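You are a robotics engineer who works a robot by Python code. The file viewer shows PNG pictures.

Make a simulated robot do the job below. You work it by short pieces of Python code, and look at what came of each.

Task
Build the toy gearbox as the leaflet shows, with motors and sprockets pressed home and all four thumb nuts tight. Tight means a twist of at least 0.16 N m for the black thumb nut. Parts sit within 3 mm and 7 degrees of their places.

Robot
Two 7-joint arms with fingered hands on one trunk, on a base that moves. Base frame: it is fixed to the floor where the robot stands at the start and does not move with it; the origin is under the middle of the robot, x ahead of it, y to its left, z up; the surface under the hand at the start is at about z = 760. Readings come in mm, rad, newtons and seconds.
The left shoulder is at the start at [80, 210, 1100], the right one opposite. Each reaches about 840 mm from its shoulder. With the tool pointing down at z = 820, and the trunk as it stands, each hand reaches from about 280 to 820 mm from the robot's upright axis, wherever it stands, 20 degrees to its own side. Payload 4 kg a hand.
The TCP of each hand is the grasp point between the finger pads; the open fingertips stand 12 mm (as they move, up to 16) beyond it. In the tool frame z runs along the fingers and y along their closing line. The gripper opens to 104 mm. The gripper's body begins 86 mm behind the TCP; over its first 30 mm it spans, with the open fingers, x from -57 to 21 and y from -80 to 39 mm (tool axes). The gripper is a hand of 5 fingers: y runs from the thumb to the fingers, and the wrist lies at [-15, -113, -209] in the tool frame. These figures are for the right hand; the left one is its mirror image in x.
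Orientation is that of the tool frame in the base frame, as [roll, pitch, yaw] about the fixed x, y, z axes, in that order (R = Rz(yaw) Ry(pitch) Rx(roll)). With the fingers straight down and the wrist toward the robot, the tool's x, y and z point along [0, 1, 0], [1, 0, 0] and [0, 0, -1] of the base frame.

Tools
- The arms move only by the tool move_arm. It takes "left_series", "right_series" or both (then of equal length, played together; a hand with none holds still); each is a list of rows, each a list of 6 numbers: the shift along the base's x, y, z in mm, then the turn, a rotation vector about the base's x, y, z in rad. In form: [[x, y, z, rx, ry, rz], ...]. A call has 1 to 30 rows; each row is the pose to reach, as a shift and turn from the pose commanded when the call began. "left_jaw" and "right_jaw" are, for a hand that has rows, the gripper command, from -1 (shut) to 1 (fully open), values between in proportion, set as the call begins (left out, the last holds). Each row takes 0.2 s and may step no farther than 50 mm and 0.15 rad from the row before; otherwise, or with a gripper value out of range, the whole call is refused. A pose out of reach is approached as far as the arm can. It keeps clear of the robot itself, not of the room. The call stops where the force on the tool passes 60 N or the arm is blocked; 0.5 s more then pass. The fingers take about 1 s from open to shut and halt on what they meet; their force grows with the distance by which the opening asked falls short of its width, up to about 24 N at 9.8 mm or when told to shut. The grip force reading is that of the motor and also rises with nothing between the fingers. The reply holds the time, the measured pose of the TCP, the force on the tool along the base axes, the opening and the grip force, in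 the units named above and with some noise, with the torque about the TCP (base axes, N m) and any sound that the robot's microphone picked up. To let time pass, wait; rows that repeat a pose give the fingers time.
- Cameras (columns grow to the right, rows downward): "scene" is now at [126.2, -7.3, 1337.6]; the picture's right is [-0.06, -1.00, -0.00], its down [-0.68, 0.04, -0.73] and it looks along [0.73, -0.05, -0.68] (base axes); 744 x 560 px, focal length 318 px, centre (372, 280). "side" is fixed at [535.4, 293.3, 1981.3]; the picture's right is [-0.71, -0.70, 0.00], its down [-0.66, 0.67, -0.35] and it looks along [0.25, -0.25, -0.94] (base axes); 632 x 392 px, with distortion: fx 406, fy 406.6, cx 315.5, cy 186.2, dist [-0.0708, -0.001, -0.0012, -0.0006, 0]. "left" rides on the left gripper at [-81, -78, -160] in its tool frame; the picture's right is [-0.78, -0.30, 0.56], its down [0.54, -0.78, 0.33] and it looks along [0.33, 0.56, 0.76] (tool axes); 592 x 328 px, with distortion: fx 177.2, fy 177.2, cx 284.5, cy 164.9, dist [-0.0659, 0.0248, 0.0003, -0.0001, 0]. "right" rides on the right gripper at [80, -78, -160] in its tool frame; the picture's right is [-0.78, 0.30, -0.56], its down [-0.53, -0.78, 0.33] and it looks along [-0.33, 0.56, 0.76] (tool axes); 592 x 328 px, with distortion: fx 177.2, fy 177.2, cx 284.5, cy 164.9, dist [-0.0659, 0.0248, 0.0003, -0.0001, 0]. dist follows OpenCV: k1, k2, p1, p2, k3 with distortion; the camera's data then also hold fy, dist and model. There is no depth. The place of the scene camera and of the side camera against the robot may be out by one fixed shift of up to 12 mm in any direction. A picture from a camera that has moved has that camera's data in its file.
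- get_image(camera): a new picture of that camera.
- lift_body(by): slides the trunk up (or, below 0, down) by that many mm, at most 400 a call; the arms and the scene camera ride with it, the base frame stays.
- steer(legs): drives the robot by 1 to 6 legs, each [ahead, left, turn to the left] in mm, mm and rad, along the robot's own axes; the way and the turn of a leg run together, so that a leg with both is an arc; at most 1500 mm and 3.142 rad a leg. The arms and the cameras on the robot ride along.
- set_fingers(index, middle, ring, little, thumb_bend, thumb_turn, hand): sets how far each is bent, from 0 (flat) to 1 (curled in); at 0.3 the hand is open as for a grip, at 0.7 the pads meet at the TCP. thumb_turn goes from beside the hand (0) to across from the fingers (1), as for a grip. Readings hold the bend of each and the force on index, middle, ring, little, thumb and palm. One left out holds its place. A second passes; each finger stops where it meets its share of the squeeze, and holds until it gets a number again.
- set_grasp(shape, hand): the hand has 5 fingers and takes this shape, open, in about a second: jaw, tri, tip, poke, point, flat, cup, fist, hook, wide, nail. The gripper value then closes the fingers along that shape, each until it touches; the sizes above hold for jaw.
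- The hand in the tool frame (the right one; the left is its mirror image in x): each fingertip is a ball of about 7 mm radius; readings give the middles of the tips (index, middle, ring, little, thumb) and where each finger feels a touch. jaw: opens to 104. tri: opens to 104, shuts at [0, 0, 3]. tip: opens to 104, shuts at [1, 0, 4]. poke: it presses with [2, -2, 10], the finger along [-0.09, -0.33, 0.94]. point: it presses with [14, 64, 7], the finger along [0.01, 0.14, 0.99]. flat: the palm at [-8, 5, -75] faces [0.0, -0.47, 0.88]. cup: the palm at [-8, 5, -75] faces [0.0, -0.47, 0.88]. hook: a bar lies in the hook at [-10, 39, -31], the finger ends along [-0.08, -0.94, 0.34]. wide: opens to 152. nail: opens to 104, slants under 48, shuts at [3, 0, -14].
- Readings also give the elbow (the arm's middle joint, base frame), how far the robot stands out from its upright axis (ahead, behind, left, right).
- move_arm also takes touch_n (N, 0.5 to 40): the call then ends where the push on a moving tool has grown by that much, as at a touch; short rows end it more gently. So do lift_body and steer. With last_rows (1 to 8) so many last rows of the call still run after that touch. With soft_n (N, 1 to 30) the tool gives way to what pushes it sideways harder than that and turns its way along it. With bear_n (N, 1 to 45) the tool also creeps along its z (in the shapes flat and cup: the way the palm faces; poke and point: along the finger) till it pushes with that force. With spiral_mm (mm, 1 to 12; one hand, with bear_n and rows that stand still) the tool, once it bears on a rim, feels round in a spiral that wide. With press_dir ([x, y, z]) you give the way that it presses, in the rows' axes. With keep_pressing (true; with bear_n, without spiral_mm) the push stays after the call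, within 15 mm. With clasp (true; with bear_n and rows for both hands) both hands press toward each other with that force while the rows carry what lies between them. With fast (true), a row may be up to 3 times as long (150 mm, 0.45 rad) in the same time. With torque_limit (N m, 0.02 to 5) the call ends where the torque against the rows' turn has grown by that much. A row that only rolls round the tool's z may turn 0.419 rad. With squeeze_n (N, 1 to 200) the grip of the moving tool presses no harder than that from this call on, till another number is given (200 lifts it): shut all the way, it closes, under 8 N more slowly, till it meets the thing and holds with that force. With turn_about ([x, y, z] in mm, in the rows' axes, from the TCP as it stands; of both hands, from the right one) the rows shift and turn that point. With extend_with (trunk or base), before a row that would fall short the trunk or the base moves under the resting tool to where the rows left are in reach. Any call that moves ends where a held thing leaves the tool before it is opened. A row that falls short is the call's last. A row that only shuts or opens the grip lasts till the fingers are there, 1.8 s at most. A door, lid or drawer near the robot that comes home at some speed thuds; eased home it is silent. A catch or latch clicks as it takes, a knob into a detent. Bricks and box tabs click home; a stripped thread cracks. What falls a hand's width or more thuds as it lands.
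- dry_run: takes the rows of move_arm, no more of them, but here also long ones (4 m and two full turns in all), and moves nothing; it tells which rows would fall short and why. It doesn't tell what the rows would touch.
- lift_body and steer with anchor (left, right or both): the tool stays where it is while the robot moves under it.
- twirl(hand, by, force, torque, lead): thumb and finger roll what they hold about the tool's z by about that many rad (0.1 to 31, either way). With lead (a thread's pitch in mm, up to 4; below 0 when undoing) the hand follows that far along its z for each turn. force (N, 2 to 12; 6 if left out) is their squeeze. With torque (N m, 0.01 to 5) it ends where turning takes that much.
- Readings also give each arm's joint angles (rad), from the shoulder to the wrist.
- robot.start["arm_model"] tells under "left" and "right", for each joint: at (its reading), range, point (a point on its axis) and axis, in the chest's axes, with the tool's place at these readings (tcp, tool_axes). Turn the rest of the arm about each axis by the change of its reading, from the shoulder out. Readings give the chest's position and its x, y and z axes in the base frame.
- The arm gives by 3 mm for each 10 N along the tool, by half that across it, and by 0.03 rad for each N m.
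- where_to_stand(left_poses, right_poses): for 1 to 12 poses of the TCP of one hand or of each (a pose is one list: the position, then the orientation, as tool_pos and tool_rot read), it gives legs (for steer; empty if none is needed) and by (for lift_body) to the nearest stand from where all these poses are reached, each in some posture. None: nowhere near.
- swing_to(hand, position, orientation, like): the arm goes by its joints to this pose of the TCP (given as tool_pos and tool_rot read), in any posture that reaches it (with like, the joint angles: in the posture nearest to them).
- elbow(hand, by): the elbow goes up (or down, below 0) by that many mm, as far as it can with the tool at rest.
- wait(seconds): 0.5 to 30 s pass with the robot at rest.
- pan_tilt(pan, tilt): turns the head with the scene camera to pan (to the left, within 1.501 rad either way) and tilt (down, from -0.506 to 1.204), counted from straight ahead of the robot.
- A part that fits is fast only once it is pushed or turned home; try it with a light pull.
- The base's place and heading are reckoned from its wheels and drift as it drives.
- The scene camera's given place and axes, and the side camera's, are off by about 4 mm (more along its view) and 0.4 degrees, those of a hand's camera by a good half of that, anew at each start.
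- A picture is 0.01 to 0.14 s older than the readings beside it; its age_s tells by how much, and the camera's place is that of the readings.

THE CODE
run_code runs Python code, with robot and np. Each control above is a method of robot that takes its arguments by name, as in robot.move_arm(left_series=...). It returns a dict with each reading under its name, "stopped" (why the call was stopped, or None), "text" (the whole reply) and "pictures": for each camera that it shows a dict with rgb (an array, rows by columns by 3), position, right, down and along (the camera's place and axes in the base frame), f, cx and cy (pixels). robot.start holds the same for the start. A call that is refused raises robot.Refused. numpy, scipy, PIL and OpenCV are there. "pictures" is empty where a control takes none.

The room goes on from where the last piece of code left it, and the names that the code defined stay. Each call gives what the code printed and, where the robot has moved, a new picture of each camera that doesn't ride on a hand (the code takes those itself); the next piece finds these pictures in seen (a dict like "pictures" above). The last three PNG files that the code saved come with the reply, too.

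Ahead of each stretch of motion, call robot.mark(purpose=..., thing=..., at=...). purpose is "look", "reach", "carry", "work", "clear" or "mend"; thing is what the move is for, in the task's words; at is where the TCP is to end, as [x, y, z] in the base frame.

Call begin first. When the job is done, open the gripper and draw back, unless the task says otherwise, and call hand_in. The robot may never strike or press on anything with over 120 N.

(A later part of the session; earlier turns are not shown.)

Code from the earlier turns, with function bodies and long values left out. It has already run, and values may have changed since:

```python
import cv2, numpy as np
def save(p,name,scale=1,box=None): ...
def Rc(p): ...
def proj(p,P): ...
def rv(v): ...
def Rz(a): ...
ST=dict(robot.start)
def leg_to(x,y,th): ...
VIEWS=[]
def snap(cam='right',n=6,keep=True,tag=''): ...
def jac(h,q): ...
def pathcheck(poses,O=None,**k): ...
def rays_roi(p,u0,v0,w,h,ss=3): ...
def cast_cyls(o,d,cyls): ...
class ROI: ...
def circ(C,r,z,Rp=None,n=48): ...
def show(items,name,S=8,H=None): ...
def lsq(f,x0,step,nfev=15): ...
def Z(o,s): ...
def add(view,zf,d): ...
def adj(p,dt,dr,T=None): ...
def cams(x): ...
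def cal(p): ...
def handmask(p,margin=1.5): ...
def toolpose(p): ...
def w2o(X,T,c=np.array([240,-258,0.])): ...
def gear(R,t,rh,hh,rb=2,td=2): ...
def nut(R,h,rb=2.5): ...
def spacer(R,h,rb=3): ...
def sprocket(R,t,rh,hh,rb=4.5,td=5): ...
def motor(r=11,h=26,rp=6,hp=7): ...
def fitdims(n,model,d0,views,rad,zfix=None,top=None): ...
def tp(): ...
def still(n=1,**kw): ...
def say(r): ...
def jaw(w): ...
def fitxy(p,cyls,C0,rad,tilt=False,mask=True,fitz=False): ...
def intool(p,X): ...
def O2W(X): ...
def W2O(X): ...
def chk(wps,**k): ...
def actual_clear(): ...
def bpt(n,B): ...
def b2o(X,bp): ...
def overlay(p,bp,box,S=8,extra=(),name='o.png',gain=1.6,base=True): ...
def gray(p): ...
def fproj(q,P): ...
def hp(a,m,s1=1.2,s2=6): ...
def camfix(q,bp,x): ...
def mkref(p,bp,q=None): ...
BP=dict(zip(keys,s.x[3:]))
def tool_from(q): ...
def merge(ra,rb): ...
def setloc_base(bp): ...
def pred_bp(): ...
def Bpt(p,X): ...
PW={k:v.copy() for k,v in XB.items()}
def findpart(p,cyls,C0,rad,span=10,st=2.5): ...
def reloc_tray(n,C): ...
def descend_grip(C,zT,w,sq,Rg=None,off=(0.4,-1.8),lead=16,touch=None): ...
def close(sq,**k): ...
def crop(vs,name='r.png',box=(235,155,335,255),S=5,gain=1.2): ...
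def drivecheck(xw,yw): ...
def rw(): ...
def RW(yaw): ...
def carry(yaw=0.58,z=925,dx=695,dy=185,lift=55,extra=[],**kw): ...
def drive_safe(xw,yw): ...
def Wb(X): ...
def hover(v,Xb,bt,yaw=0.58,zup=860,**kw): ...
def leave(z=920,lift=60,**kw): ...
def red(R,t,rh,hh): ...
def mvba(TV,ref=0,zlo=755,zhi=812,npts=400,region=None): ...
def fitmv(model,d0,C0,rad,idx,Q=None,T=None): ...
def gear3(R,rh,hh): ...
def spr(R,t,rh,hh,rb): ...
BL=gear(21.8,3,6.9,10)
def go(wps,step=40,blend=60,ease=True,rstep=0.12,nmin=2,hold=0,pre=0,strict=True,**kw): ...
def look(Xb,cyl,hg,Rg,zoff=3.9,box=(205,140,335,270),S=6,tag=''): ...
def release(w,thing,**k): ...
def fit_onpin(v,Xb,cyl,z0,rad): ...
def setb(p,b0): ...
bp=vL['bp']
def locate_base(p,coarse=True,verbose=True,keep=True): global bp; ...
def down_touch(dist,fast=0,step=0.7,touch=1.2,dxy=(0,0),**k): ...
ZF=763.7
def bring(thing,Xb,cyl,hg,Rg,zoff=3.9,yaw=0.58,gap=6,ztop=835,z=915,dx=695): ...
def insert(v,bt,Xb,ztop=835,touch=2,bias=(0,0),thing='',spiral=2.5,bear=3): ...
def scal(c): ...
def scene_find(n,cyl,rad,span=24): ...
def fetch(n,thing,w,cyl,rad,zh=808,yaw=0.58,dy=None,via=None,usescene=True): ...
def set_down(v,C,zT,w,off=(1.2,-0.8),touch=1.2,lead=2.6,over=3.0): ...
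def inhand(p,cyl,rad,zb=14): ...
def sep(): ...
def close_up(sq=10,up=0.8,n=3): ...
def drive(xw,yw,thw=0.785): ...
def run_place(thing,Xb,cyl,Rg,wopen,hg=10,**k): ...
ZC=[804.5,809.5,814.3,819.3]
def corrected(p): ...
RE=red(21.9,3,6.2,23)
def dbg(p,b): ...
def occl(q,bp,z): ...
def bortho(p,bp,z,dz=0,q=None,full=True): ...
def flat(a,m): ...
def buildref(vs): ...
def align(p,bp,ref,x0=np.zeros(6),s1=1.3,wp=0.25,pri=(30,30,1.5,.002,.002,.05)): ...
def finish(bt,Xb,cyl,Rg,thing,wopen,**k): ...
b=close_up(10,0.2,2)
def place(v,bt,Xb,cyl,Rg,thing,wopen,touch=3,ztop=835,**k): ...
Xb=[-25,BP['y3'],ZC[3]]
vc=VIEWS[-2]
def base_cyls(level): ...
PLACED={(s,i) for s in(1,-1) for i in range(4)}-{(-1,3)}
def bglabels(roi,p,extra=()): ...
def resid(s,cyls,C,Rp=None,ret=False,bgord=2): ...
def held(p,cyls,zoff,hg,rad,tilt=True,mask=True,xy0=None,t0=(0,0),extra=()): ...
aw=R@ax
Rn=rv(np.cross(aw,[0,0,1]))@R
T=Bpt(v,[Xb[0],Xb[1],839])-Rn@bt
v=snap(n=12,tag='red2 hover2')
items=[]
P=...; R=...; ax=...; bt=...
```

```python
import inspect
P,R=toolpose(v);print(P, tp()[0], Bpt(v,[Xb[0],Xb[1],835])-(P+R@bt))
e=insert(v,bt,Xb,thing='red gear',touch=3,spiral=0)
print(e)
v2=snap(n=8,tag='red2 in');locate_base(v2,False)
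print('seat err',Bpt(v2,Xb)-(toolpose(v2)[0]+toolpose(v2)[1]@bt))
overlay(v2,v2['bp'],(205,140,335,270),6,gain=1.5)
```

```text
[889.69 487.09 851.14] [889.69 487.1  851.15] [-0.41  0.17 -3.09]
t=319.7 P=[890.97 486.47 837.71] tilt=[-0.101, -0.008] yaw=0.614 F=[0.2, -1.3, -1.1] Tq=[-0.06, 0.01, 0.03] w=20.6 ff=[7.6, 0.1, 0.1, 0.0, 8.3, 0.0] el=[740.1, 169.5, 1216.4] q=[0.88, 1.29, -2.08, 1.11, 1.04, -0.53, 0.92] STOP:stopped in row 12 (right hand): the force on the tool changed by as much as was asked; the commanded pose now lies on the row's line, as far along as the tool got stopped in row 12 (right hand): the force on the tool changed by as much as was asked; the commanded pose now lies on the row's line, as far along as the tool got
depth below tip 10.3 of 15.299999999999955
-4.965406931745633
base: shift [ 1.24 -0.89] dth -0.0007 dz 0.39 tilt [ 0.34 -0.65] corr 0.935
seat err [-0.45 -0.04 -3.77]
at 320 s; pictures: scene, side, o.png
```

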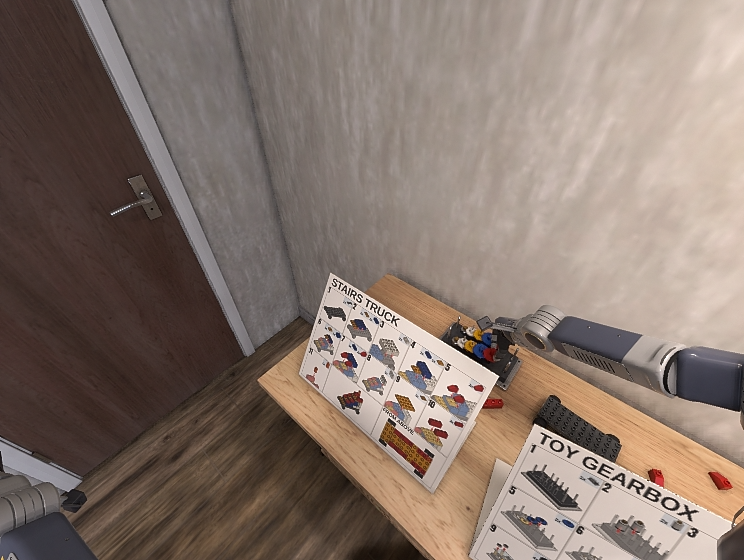

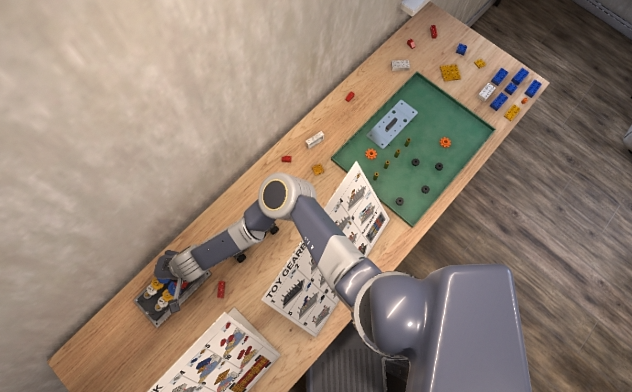

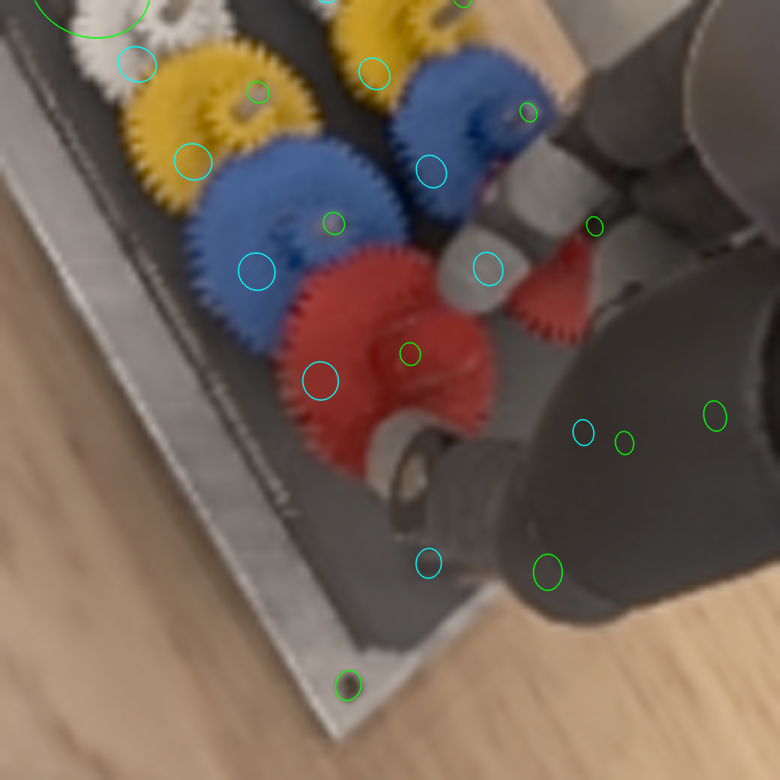

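```python
print({k:ST[k] for k in ST if k.startswith('right') and k not in ('right_joint angles',)})
print(RE,BL)
b2,ax,it=held(v2,RE,3.9,RE[0][4],22,tilt=True,xy0=np.array([5.3,-1.3]),t0=(0,0))
P,R=toolpose(v2);print('axis world',R@ax,'seat err',Bpt(v2,Xb)-(P+R@b2))
show([it],'o.png',400)
```

```text
{'right_tool_pos': [889.7, 487.6, 837.4], 'right_tool_rot': [-3.054, -0.054, 2.181], 'right_force': [0.2, -1.3, -1.1], 'right_wrist_torque': [-0.06, 0.01, 0.03], 'right_gripper_width': 20.6, 'right_grip_force': 10.1, 'right_shape': 'tip', 'right_bend': [0.62, 1.0, 1.0, 1.0, 0.62, 1.0], 'right_finger forces': [7.6, 0.1, 0.1, 0.0, 8.3, 0.0], 'right_fingertips': [[0.0, 16.9, 4.1], [-8.2, -2.3, -59.0], [-25.3, -4.3, -66.9], [-36.3, -4.0, -69.7], [-1.7, -19.5, 2.9]], 'right_elbow': [740.1, 169.5, 1216.4], "right joints allow a turn about the tool's z of": [1.571, -0.175], 'right_mean force': [-0.32, -0.4, -0.38], 'right_touch': [[3.7, 18.8, 12.2], None, None, None, [3.0, -23.2, 12.0]]}
[(0, 0, 21.9, 0, 3, [19.9], 10), (0, 0, 6.2, 3, 26, [], 20)] [(0, 0, 21.8, 0, 3, [19.8], 10), (0, 0, 6.9, 3, 13, [2], 20)]
held: grip pt tool [ 6.08 -4.19  4.19] tips mid [-0.85 -1.3   3.5 ] bottom tool [ 6.61 -4.72  7.1 ] axis tool [-0.18  0.18 -0.97] rms 6.9
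axis world [ 0.34 -0.04  0.94] seat err [  2.23   1.04 -11.33]

Python died in this piece (out of memory, or a crash in a library). The names are as they were before it; the robot is as its last call left it.
at 320 s; pictures: none, as the robot has not moved
```

```python
P,R=tp();robot.mark(purpose='carry',thing='red gear',at=list(P-[0,0,4]))
r=down_touch(7,step=0.8,touch=3)
v2=snap(n=8,tag='red2 in');locate_base(v2,False)
print('seat err',Bpt(v2,Xb)-(toolpose(v2)[0]+toolpose(v2)[1]@bt), ST['right_touch'],ST['right_mean force'] if 'right_mean force' in ST else None)
overlay(v2,v2['bp'],(205,140,335,270),6,gain=1.5)
```

```text
t=321.1 P=[889.24 486.86 835.47] tilt=[-0.101, -0.007] yaw=0.616 F=[-0.9, -2.0, -0.5] Tq=[0.0, -0.04, -0.03] w=20.6 ff=[7.2, 0.1, 0.1, 0.0, 8.5, 0.0] el=[740.3, 170.1, 1214.7] q=[0.88, 1.28, -2.08, 1.1, 1.04, -0.53, 0.92] STOP:stopped in row 5 (right hand): the force on the tool changed by as much as was asked; the commanded pose now lies on the row's line, as far along as the tool got stopped in row 5 (right hand): the force on the tool changed by as much as was asked; the commanded pose now lies on the row's line, as far along as the tool got
base: shift [-1.74 -0.05] dth 0.0015 dz 0.55 tilt [ 0.47 -0.58] corr 0.936
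seat err [-0.39 -0.5  -1.39] [[2.9, 18.9, 12.0], None, None, None, [2.6, -23.1, 12.2]] [-0.32, -0.4, -0.38]
at 321 s; pictures: scene, side, o.png
```

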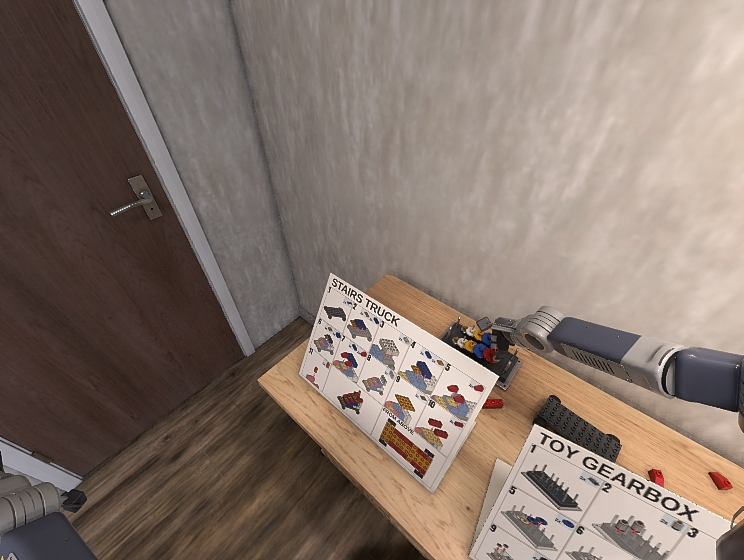

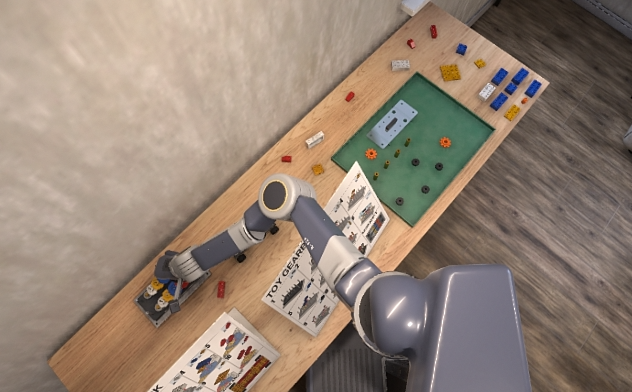

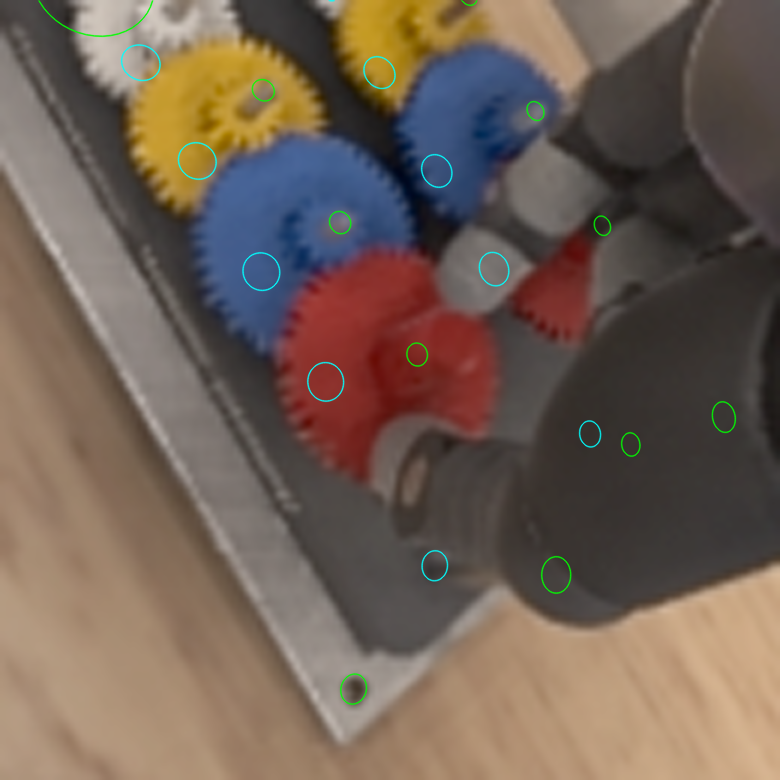

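```python
vL=finish(bt,Xb,RE,22,'red gear',28)
```

```text
base: shift [ 0.01 -0.01] dth 0.0 dz 0.52 tilt [ 0.63 -0.45] corr 0.935
seat err [-0.38 -0.52 -1.43]
t=323.1 P=[889.   487.16 835.01] tilt=[-0.102, -0.007] yaw=0.616 F=[0.1, 0.0, 1.4] Tq=[-0.02, -0.01, -0.02] w=28.9 ff=[0.2, 0.0, 0.0, 0.0, 0.0, 0.0] el=[740.3, 170.1, 1214.7] q=[0.88, 1.28, -2.08, 1.1, 1.04, -0.53, 0.92]  
t=324.5 P=[919.52 491.02 919.56] tilt=[-0.006, -0.003] yaw=0.619 F=[-0.2, 0.7, -0.8] Tq=[0.02, 0.02, -0.01] w=28.9 ff=[0.0, 0.0, 0.0, 0.0, 0.0, 0.0] el=[746.5, 155.1, 1262.3] q=[0.92, 1.44, -2.0, 1.23, 1.03, -0.63, 0.92]  
{'up': 187, 'fore': 127, 'wr': 110, 'hand': 129, 'cam': 100}
base: shift [-0.76 -0.28] dth 0.0006 dz -0.42 tilt [1.24 0.91] corr 0.982
on pin z [822.75] 13.5
at 324 s; pictures: scene, side, o.png
```

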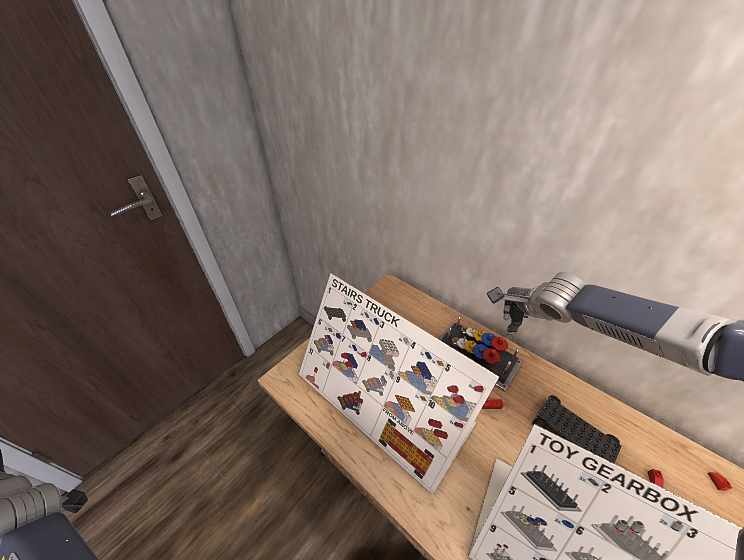

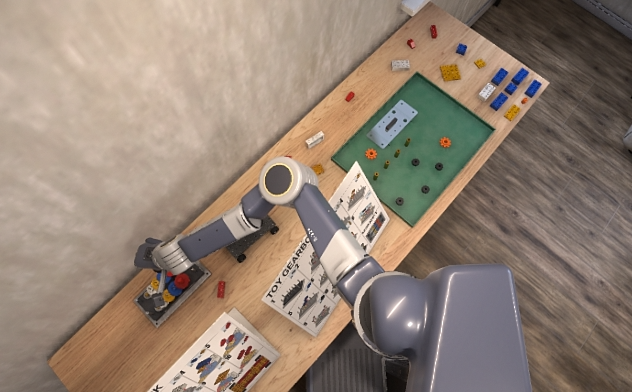

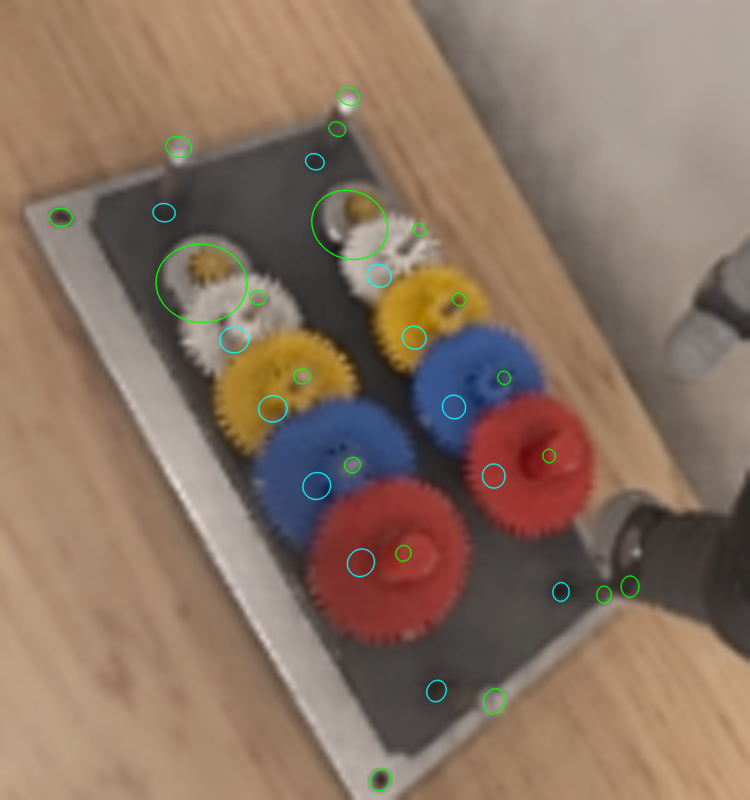

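```python
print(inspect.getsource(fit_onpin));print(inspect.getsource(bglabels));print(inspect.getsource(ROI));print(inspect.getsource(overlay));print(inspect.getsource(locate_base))
PLACED.add((-1,3))
```

```text
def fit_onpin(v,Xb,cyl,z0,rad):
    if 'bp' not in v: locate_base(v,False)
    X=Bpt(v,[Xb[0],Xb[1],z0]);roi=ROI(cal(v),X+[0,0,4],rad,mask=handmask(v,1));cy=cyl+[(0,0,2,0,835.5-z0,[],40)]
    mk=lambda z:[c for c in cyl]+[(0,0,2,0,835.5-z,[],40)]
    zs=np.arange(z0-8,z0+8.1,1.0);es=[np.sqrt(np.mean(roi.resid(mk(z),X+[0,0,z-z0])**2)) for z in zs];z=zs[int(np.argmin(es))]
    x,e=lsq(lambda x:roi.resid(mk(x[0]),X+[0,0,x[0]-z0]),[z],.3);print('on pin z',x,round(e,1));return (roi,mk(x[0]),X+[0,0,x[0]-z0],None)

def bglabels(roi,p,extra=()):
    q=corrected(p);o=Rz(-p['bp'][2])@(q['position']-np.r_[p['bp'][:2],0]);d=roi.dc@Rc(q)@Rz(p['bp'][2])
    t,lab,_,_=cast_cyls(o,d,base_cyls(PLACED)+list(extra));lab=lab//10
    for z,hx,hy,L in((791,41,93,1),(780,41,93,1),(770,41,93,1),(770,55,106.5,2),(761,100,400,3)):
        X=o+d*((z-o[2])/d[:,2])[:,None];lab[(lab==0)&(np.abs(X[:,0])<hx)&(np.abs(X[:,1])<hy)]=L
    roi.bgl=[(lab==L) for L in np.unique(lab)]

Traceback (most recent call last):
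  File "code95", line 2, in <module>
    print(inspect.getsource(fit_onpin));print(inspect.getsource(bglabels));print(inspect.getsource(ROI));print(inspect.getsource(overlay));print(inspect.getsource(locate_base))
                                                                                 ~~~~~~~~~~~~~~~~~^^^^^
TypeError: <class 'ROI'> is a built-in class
at 324 s; pictures: none, as the robot has not moved
```

```python
PLACED.add((-1,3));print(PLACED)
```

```text
{(1, 2), (-1, 1), (1, 1), (-1, 0), (-1, 3), (1, 0), (-1, 2), (1, 3)}
at 324 s; pictures: none, as the robot has not moved
```

```python
def fit_z(v,Xb,cyl,rad,key=None,zs=np.arange(-5,5.1,1.0),extra=()):
    X=Bpt(v,Xb);roi=ROI(cal(v),X+[0,0,4],rad,mask=handmask(v,1))
    had=key in PLACED
    if had: PLACED.discard(key)
    bglabels(roi,v,extra)
    if had: PLACED.add(key)
    es=[np.sqrt(np.mean(roi.resid(cyl,X+[0,0,z])**2)) for z in zs];z=zs[int(np.argmin(es))]
    x,e=lsq(lambda x:roi.resid(cyl,X+[0,0,x[0]]),[z],.3);print(key,'z',Xb[2]+x[0],round(e,1),np.round(es,1));return (roi,cyl,X+[0,0,x[0]],None)
its=[fit_z(vL,[25*s,BP['y3'],ZC[3]],RE,26,(s,3)) for s in (1,-1)]
its+=[fit_z(vL,[25*s,BP['y2'],ZC[2]],BL,26,(s,2),extra=()) for s in (1,-1)]
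show(its[:2],'o.png',H=300)
print(vL['bx'])
```

```text
(1, 3) z 821.0014858144938 7.2 [10.3  9.5  8.8  8.1  7.6  7.3  7.2  7.3  7.6  7.9  8.4]
(-1, 3) z 823.7011195791216 8.4 [10.4 10.1  9.7  9.4  9.   8.8  8.6  8.5  8.4  8.4  8.4]
(1, 2) z 815.2545560682174 20.4 [21.  20.8 20.7 20.5 20.5 20.4 20.4 20.4 20.4 20.5 20.6]
(-1, 2) z 815.3803490827422 18.2 [18.4 18.4 18.3 18.3 18.2 18.2 18.2 18.2 18.2 18.3 18.3]
[ 0.    0.   -0.42  0.    0.    0.  ]
at 324 s; pictures: o.png
```

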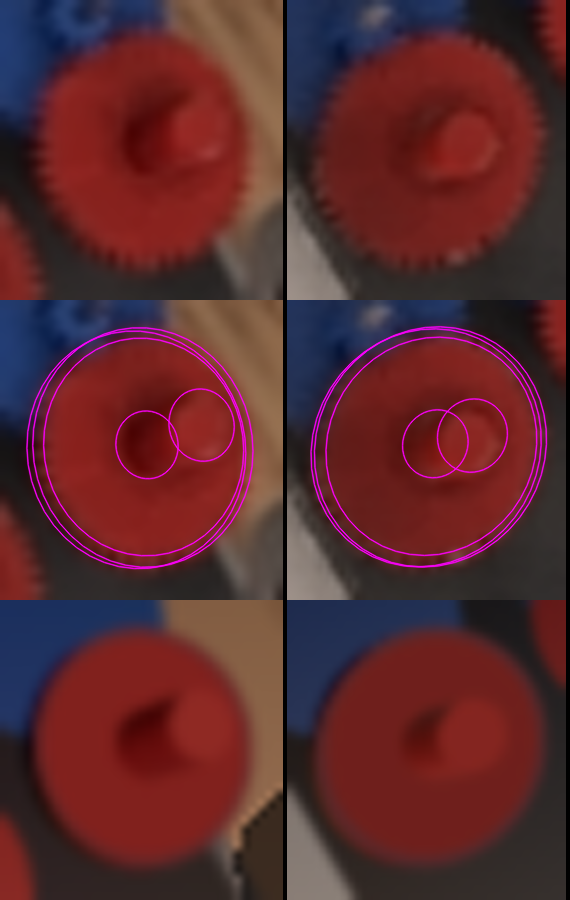

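```python
sc=snap('scene',n=24,tag='gears done');c=scal(sc)
Xc=Bpt(vL,[0,0,810]);uv=proj(c,Xc)[0].astype(int);print(uv)
box=(uv[0]-45,uv[1]-35,uv[0]+45,uv[1]+35)
ex=[]
for s in(1,-1):
    for i,R_ in enumerate((16,20,22,22)):
        X=Bpt(vL,[25*s,BP['y%d'%i],ZC[i]]);ex.append((circ(X,R_,3),(0,255,0)))
    X=Bpt(vL,[25*s,BP['y3'],ZC[3]]);ex.append((circ(X,6.2,26),(0,255,255)))
c['rgb']=sc['rgb']
im1=overlay(c,vL['bp'],box,10,ex,name=None,gain=1.2,base=False);im0=overlay(c,vL['bp'],box,10,[],name=None,gain=1.2,base=False)
save(np.vstack([im0,im1]),'o.png')
```

```text
[480 344]
at 324 s; pictures: o.png
```

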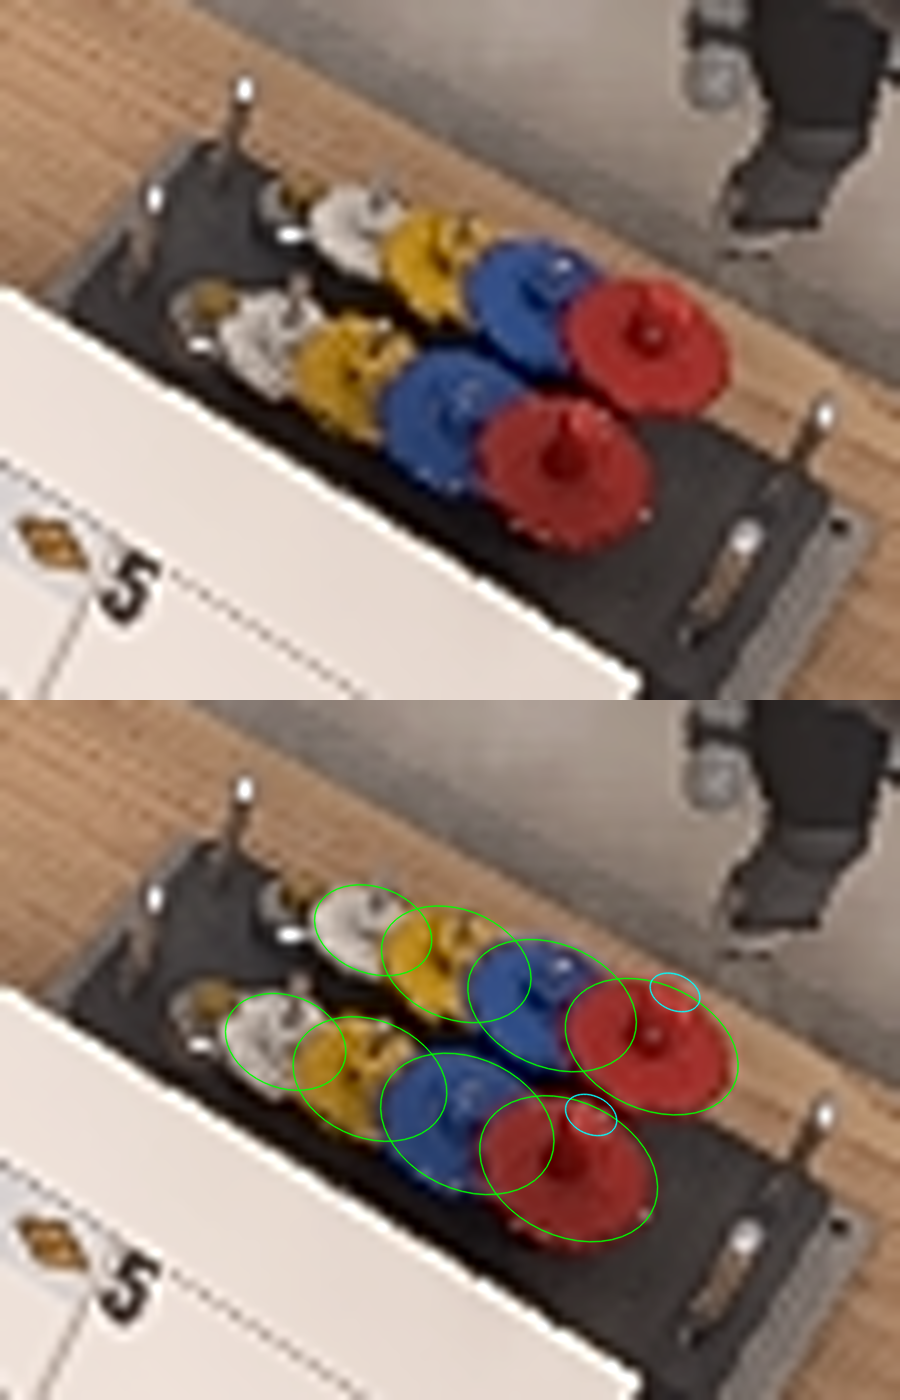

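```python
SP=spacer(6,40,3)
v,C,it=fetch('s1','spacer',28,SP,24,zh=834,yaw=0.45)
print(actual_clear())
show([it],'o.png',H=300)
save(v['rgb'],'h.png',2)
```

```text
drive clearance (np.float64(55.20449758967638), 'cam')
leg [-432.24 -393.41    0.  ] world [ 250.56 -303.19] 0.807 None
t=328.4 P=[929.31 -89.13 919.12] tilt=[-0.005, -0.002] yaw=0.626 F=[-1.0, -1.3, 0.0] Tq=[-0.02, 0.0, -0.01] w=28.9 ff=[0.1, 0.0, 0.0, 0.0, 0.1, 0.0] el=[757.6, -423.2, 1264.2] q=[0.92, 1.44, -2.0, 1.23, 1.03, -0.62, 0.92]  
scene: shift [ 2.18 -1.56] 6.6
minclear 23 cam row 2/8; end q [ 1.18  1.08 -2.24  1.78  0.15 -1.05  1.65] elbow [ 712.55 -485.91 1163.93]
t=330.4 P=[ 729.88 -155.25  836.35] tilt=[0.004, -0.003] yaw=0.487 F=[-0.3, 0.6, -0.1] Tq=[0.0, 0.02, 0.03] w=28.9 ff=[0.1, 0.0, 0.0, 0.1, 0.0, 0.0] el=[713.7, -487.5, 1161.9] q=[1.18, 1.09, -2.24, 1.8, 0.14, -1.07, 1.66]  
hand: [ 733.82 -155.38  763.7 ] vs expected [ 1.64 -1.13] 4.4
{'up': 398, 'fore': 151, 'wr': 134, 'hand': 65, 'cam': 87}
at 330 s; pictures: scene, side, o.png, h.png
```

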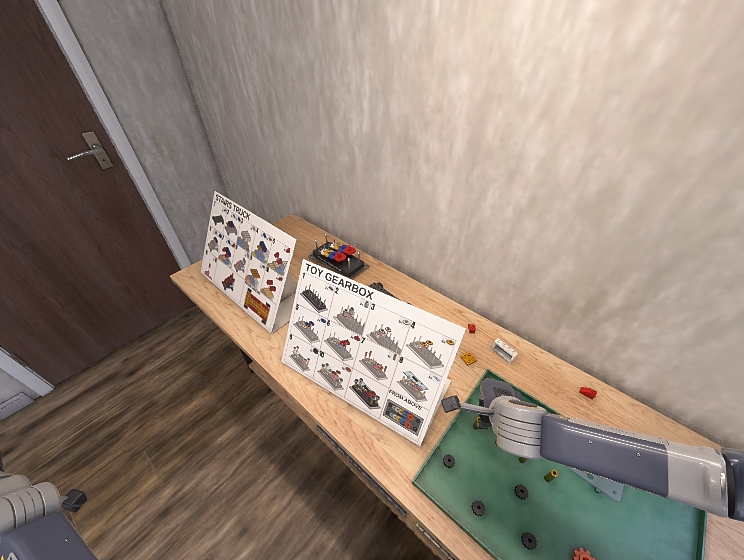

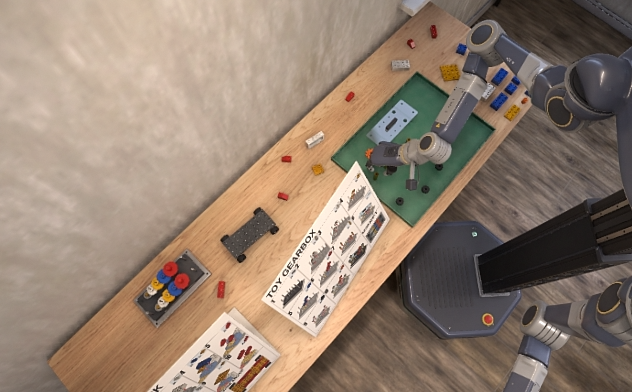

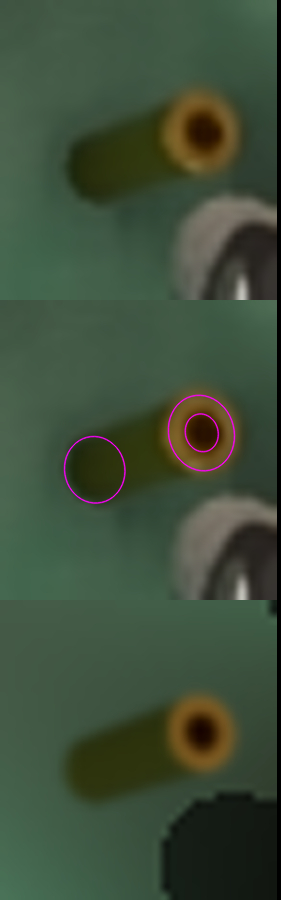

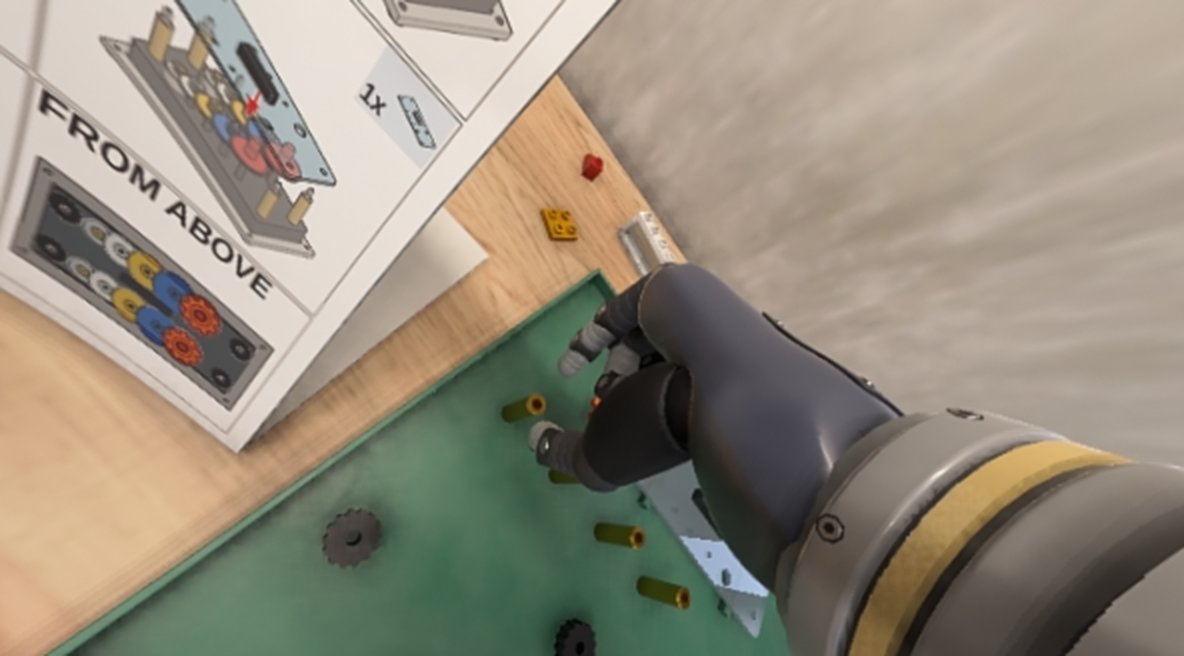

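```python
its=[]
for n in ('s1','s3','s4'):
    X=np.r_[W2O(PW[n])[:2],ZF];C_,_,e,it=findpart(v,SP,X,24,span=7.5);roi=it[0]
    x,e=lsq(lambda x:roi.resid(spacer(x[2],x[3],x[4]),np.r_[x[:2],ZF]),[C_[0],C_[1],6.3,40,3.2],.3,25);print(n,x,e,'world',O2W(np.r_[x[:2],0]))
    its.append((roi,spacer(*x[2:]),np.r_[x[:2],ZF],None))
show(its,'o.png',H=330)
```

```text
s1 [ 734.23 -155.53    6.65   39.46    3.4 ] 3.8135657704054875 world [ 732.54 -170.86    0.  ]
s3 [ 741.82 -267.14    6.62   38.82    4.  ] 4.737952973511838 world [ 736.05 -282.67    0.  ]
s4 [ 744.82 -321.99    6.77   39.53    4.39] 6.934619820337438 world [ 737.04 -337.59    0.  ]
at 330 s; pictures: o.png
```

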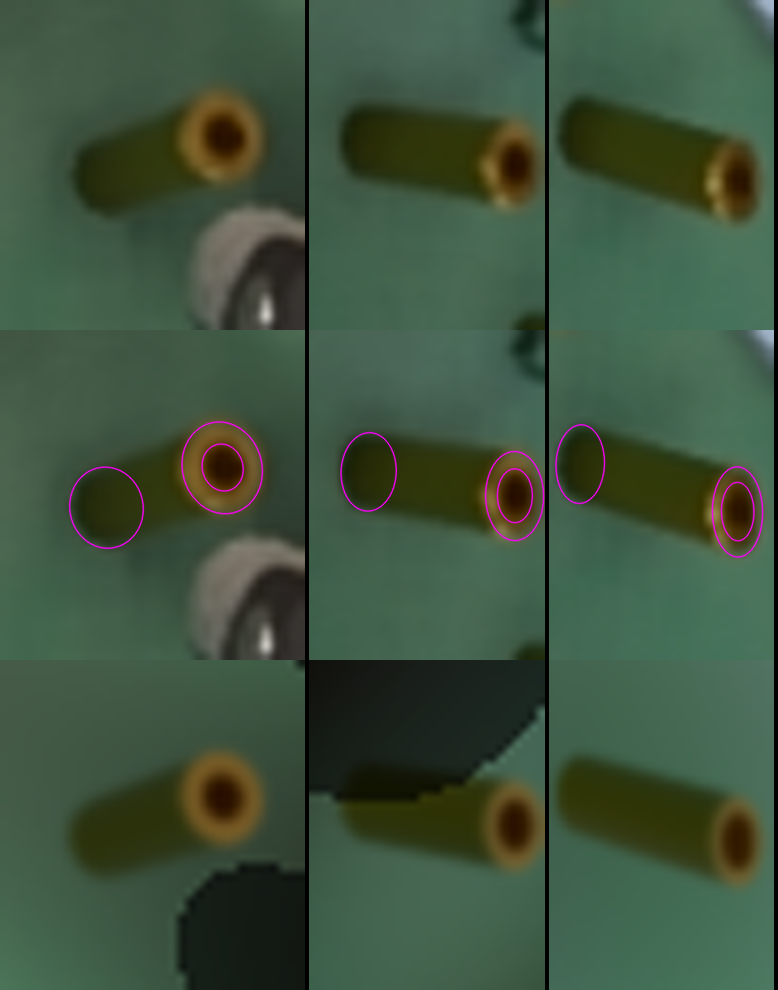

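```python
SP=spacer(6.55,39.2,3.5)
C,_,e,it=fitxy(v,SP,C,24);print(C,e)
PW['s3']=np.r_[735.5,-281.5,PW['s3'][2:]];PW['s4']=np.r_[736,-336,PW['s4'][2:]];PW['s2']=np.r_[734.5,-226,PW['s2'][2:]]
robot.mark(purpose='reach',thing='spacer',at=[C[0],C[1],797.5])
a=descend_grip(C,797.5,22,10,off=(1.2,-0.5),lead=22)
C2,_,e,it=fitxy(a,SP,C,24);print('in tool',intool(a,C2),e)
show([it],'o.png',H=300)
```

```text
[ 734.3  -155.59  763.7 ] 3.902469451362576
t=331.7 P=[ 736.11 -156.75  796.36] tilt=[-0.004, -0.002] yaw=0.486 F=[-0.3, 0.2, -0.7] Tq=[0.02, -0.01, 0.03] w=21.6 ff=[0.0, 0.1, 0.0, 0.0, 0.0, 0.0] el=[705.3, -481.7, 1144.1] q=[1.18, 1.01, -2.28, 1.67, 0.08, -0.98, 1.67]  
[-0.7, 18.1, 4.4] [-0.4, -18.8, 3.6] part in tool [ 1.86 -0.93 32.65]
in tool [ 1.95 -1.38 32.65] 2.980989492771015
at 332 s; pictures: scene, side, o.png
```

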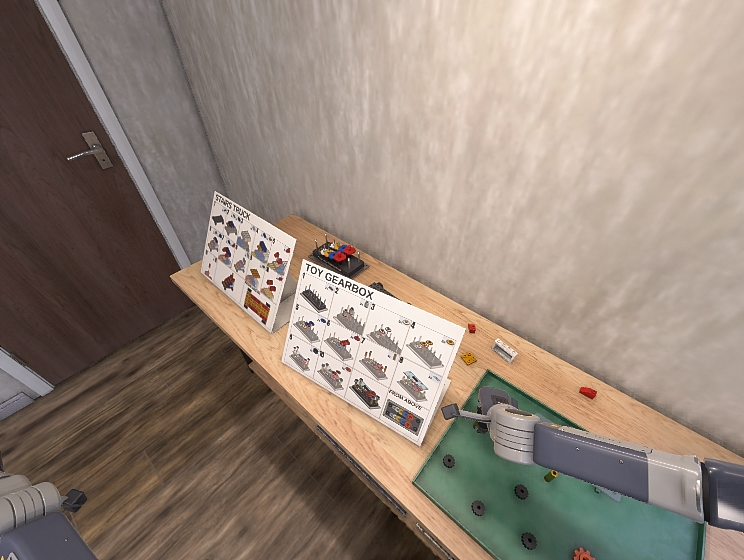

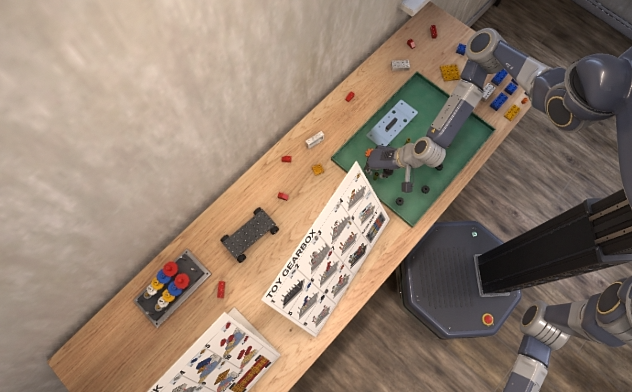

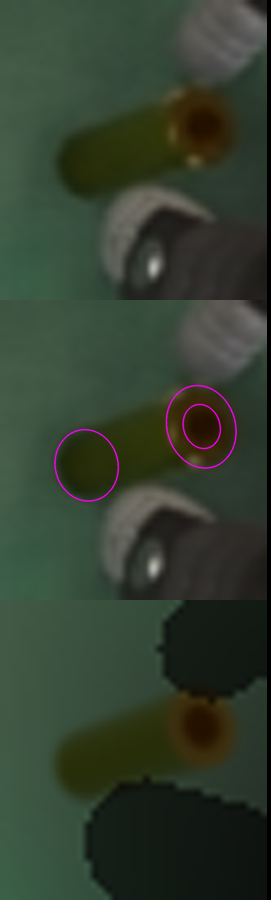

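```python
def tipcircles(p,r=7.0):
    q=cal(p);P,R=toolpose(p);out=[]
    for t in (p['tips'][0],p['tips'][4]):
        X=P+R@t;d=X-q['position'];d/=np.linalg.norm(d);e1=np.cross(d,[0,0,1.]);e1/=np.linalg.norm(e1);e2=np.cross(d,e1);th=np.linspace(0,2*np.pi,40)
        out.append((X+r*(np.outer(np.cos(th),e1)+np.outer(np.sin(th),e2)),(0,255,255)))
    out.append((np.array([P+R@p['tips'][0],P+R@p['tips'][4]]),(255,255,0)))
    return out
overlay(a,bp,(250,165,320,240),12,tipcircles(a)+[(circ(C2,6.55,z),(255,0,255)) for z in (0,28.7,39.2)],gain=1.5,base=False)
```

```text
at 332 s; pictures: o.png
```

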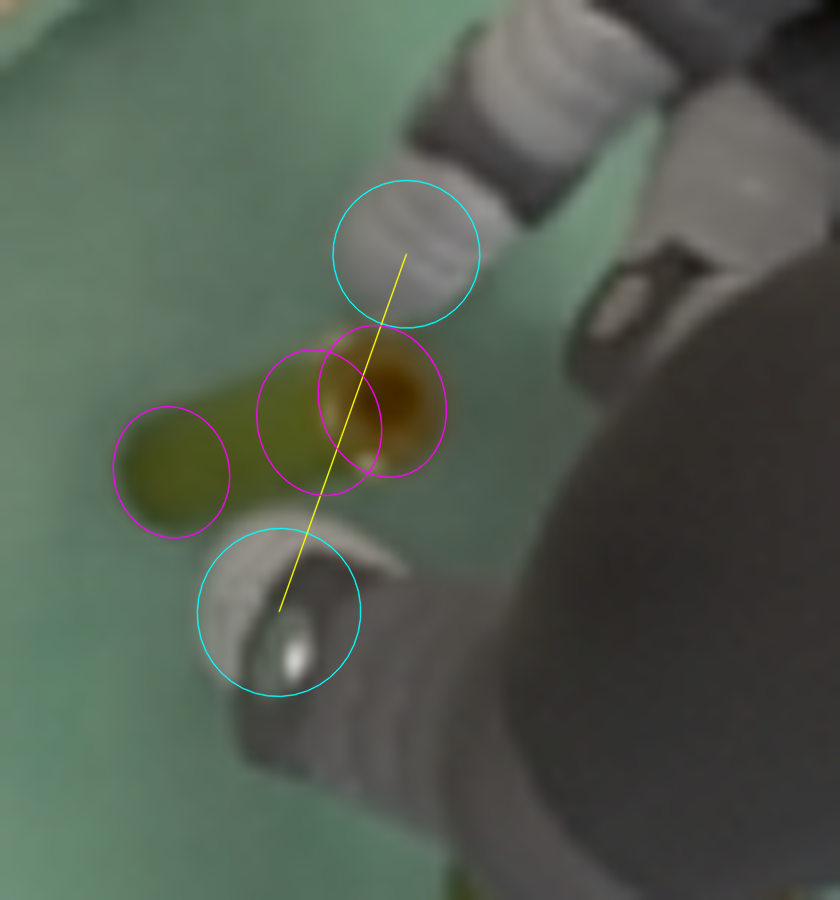

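```python
def centre_close(a,C,want=(0.4,-0.7),sq=7,n=4,dz=0):
    t=intool(a,C);P,R=toolpose(a);d=R@np.array([t[0]-want[0],t[1]-want[1],0]);d[2]=dz
    print('shift',d)
    say(robot.move_arm(right_series=[list(map(float,np.r_[d,0,0,0]))]*n,right_jaw=-1,squeeze_n=sq));print(ST['right_fingertips'][0],ST['right_fingertips'][4],'sep',round(sep(),1),ST['right_touch'])
    return snap(n=10,tag='held')
h=centre_close(a,C2)
C3,Rp,e,it=fitxy(h,SP,C2,24,tilt=True);print('bottom in tool',intool(h,C3),'axis',toolpose(h)[1].T@Rp[:,2],e,'moved',C3-C2)
overlay(h,bp,(250,165,320,240),10,tipcircles(h)+[(circ(C3,6.55,z,Rp),(255,0,255)) for z in (0,28.7,39.2)],gain=1.5,base=False)
```

```text
shift [-1.33  1.05  0.  ]
t=333.0 P=[ 735.74 -156.34  796.71] tilt=[-0.004, -0.0] yaw=0.486 F=[0.2, -0.3, -1.0] Tq=[0.0, -0.01, -0.02] w=9.7 ff=[6.1, 0.0, 0.1, 0.0, 6.1, 0.0] el=[701.9, -481.0, 1144.7] q=[1.17, 1.01, -2.28, 1.66, 0.08, -0.98, 1.69]  
[1.4, 10.1, 3.9] [0.1, -12.9, 3.0] sep 23.0 [[1.0, 6.5, 4.3], None, None, None, [0.9, -7.9, 3.3]]
bottom in tool [ 0.6  -0.49 33.01] axis [-0.01 -0.02 -1.  ] 2.597305062900597 moved [ 1.05 -0.32  0.  ]
at 333 s; pictures: scene, side, o.png
```

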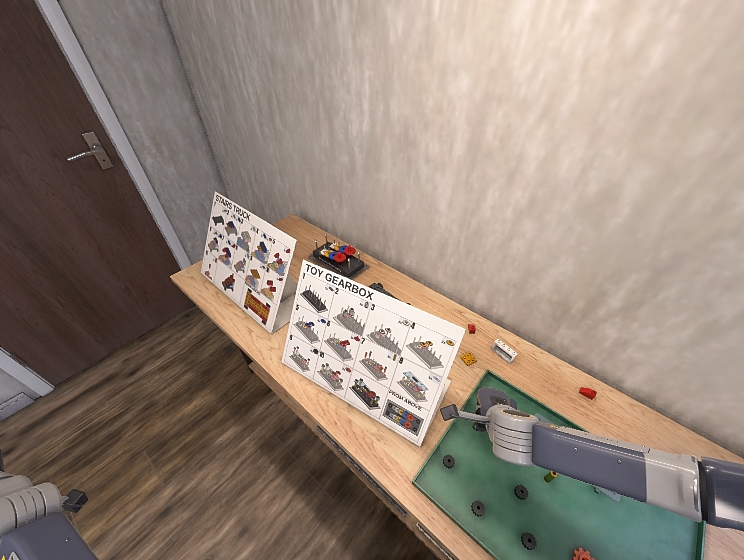

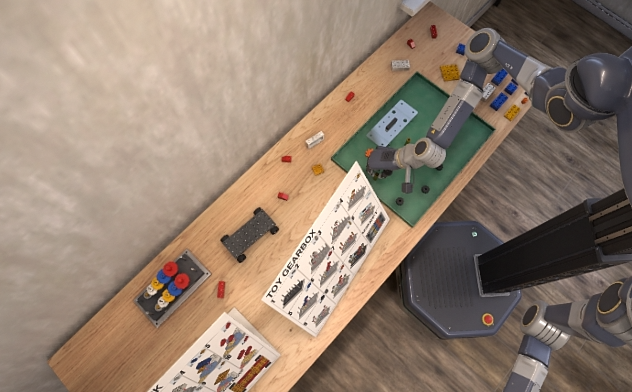

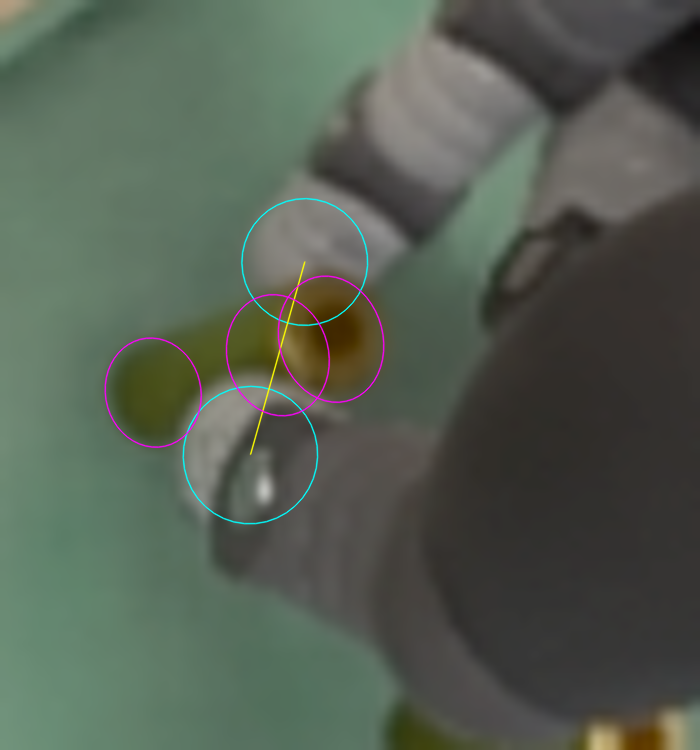

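```python
def carry_to(thing,Xb,zT,z=920,yaw=0.58,dx=695,dy=180,lift=55):
    T=Wb(Xb);robot.mark(purpose='carry',thing=thing,at=list(W2O([T[0],T[1],zT])))
    carry(z=z,pre=2,yaw=yaw,dx=dx,lift=lift);print(ST['right_fingertips'][0],ST['right_fingertips'][4]);assert min(ST['right_finger forces'][0],ST['right_finger forces'][4])>1
    drive_safe(245,T[1]-dy)
    v=snap(n=10,tag='base '+thing);locate_base(v);return v
def held_sp(v,L,xy0=(0.8,-1.0),extra=()):
    b,ax,it=held(v,SP,3.5,L-3.5,24,tilt=True,xy0=np.array(xy0),extra=extra);return b,ax,it
Xb=[24.9,83.8,791];LS=33.0
v=carry_to('spacer',Xb,791+LS)
bt,ax,it=held_sp(v,LS)
show([it],'o.png',H=300)
save(v['rgb'],'h.png',2)
```

```text
minclear 24 cam row 5/9; end q [ 0.91  1.44 -2.02  1.17  1.09 -0.59  0.88] elbow [ 758.2  -419.98 1264.24]
Traceback (most recent call last):
  File "code104", line 10, in <module>
    v=carry_to('spacer',Xb,791+LS)
  File "code104", line 4, in carry_to
    carry(z=z,pre=2,yaw=yaw,dx=dx,lift=lift);print(ST['right_fingertips'][0],ST['right_fingertips'][4]);assert min(ST['right_finger forces'][0],ST['right_finger forces'][4])>1
    ~~~~~^^^^^^^^^^^^^^^^^^^^^^^^^^^^^^^^^^^
  File "code35", line 12, in carry
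    s=chk(wps,blend=40);print(s);assert float(s.split()[1])>25
                                        ^^^^^^^^^^^^^^^^^^^^^^
AssertionError
at 333 s; pictures: none, as the robot has not moved
```

```python
def carry_to(thing,Xb,zT,z=920,yaw=0.58,dx=695,dy=180,lift=55,extra=[]):
    T=Wb(Xb);robot.mark(purpose='carry',thing=thing,at=list(W2O([T[0],T[1],zT])))
    carry(z=z,pre=2,yaw=yaw,dx=dx,lift=lift,extra=extra);print(ST['right_fingertips'][0],ST['right_fingertips'][4]);assert min(ST['right_finger forces'][0],ST['right_finger forces'][4])>1
    drive_safe(245,T[1]-dy)
    v=snap(n=10,tag='base '+thing);locate_base(v);return v
P,R=tp()
v=carry_to('spacer',Xb,791+LS,lift=60,extra=[(P+[130,-15,105],None)])
bt,ax,it=held_sp(v,LS)
show([it],'o.png',H=300)
save(v['rgb'],'h.png',2)
```

```text
minclear 50 cam row 7/10; end q [ 0.88  1.49 -2.1   1.17  1.13 -0.55  0.92] elbow [ 760.2  -411.63 1279.97]
t=335.9 P=[940.84 -92.49 919.61] tilt=[-0.004, 0.004] yaw=0.621 F=[0.1, 0.2, -0.2] Tq=[0.01, 0.0, 0.03] w=8.8 ff=[6.2, 0.0, 0.1, 0.0, 6.2, 0.0] el=[762.1, -413.6, 1279.5] q=[0.89, 1.5, -2.09, 1.19, 1.14, -0.55, 0.92]  
[1.4, 10.1, 3.9] [0.1, -12.9, 3.0]
drive clearance (np.float64(62.07926816754916), 'cam')
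leg [501.1  502.75  -0.02] world [221.71 413.03] 0.808 None
t=340.2 P=[894.45 621.59 920.72] tilt=[-0.0, 0.003] yaw=0.620 F=[-0.8, 0.0, -0.8] Tq=[-0.04, -0.01, 0.02] w=8.8 ff=[6.3, 0.0, 0.1, 0.0, 6.2, 0.0] el=[713.9, 297.9, 1280.2] q=[0.89, 1.5, -2.09, 1.19, 1.12, -0.55, 0.93]  
base: shift [-3.21  3.06] dth 0.0039 dz 1.11 tilt [ 0.41 -2.67] corr 0.964
held: grip pt tool [ 0.54 -0.55  3.5 ] tips mid [ 0.75 -1.4   3.45] bottom tool [-0.18 -1.92 32.96] axis tool [ 0.02  0.05 -1.  ] rms 9.2
at 340 s; pictures: scene, side, o.png, h.png
```

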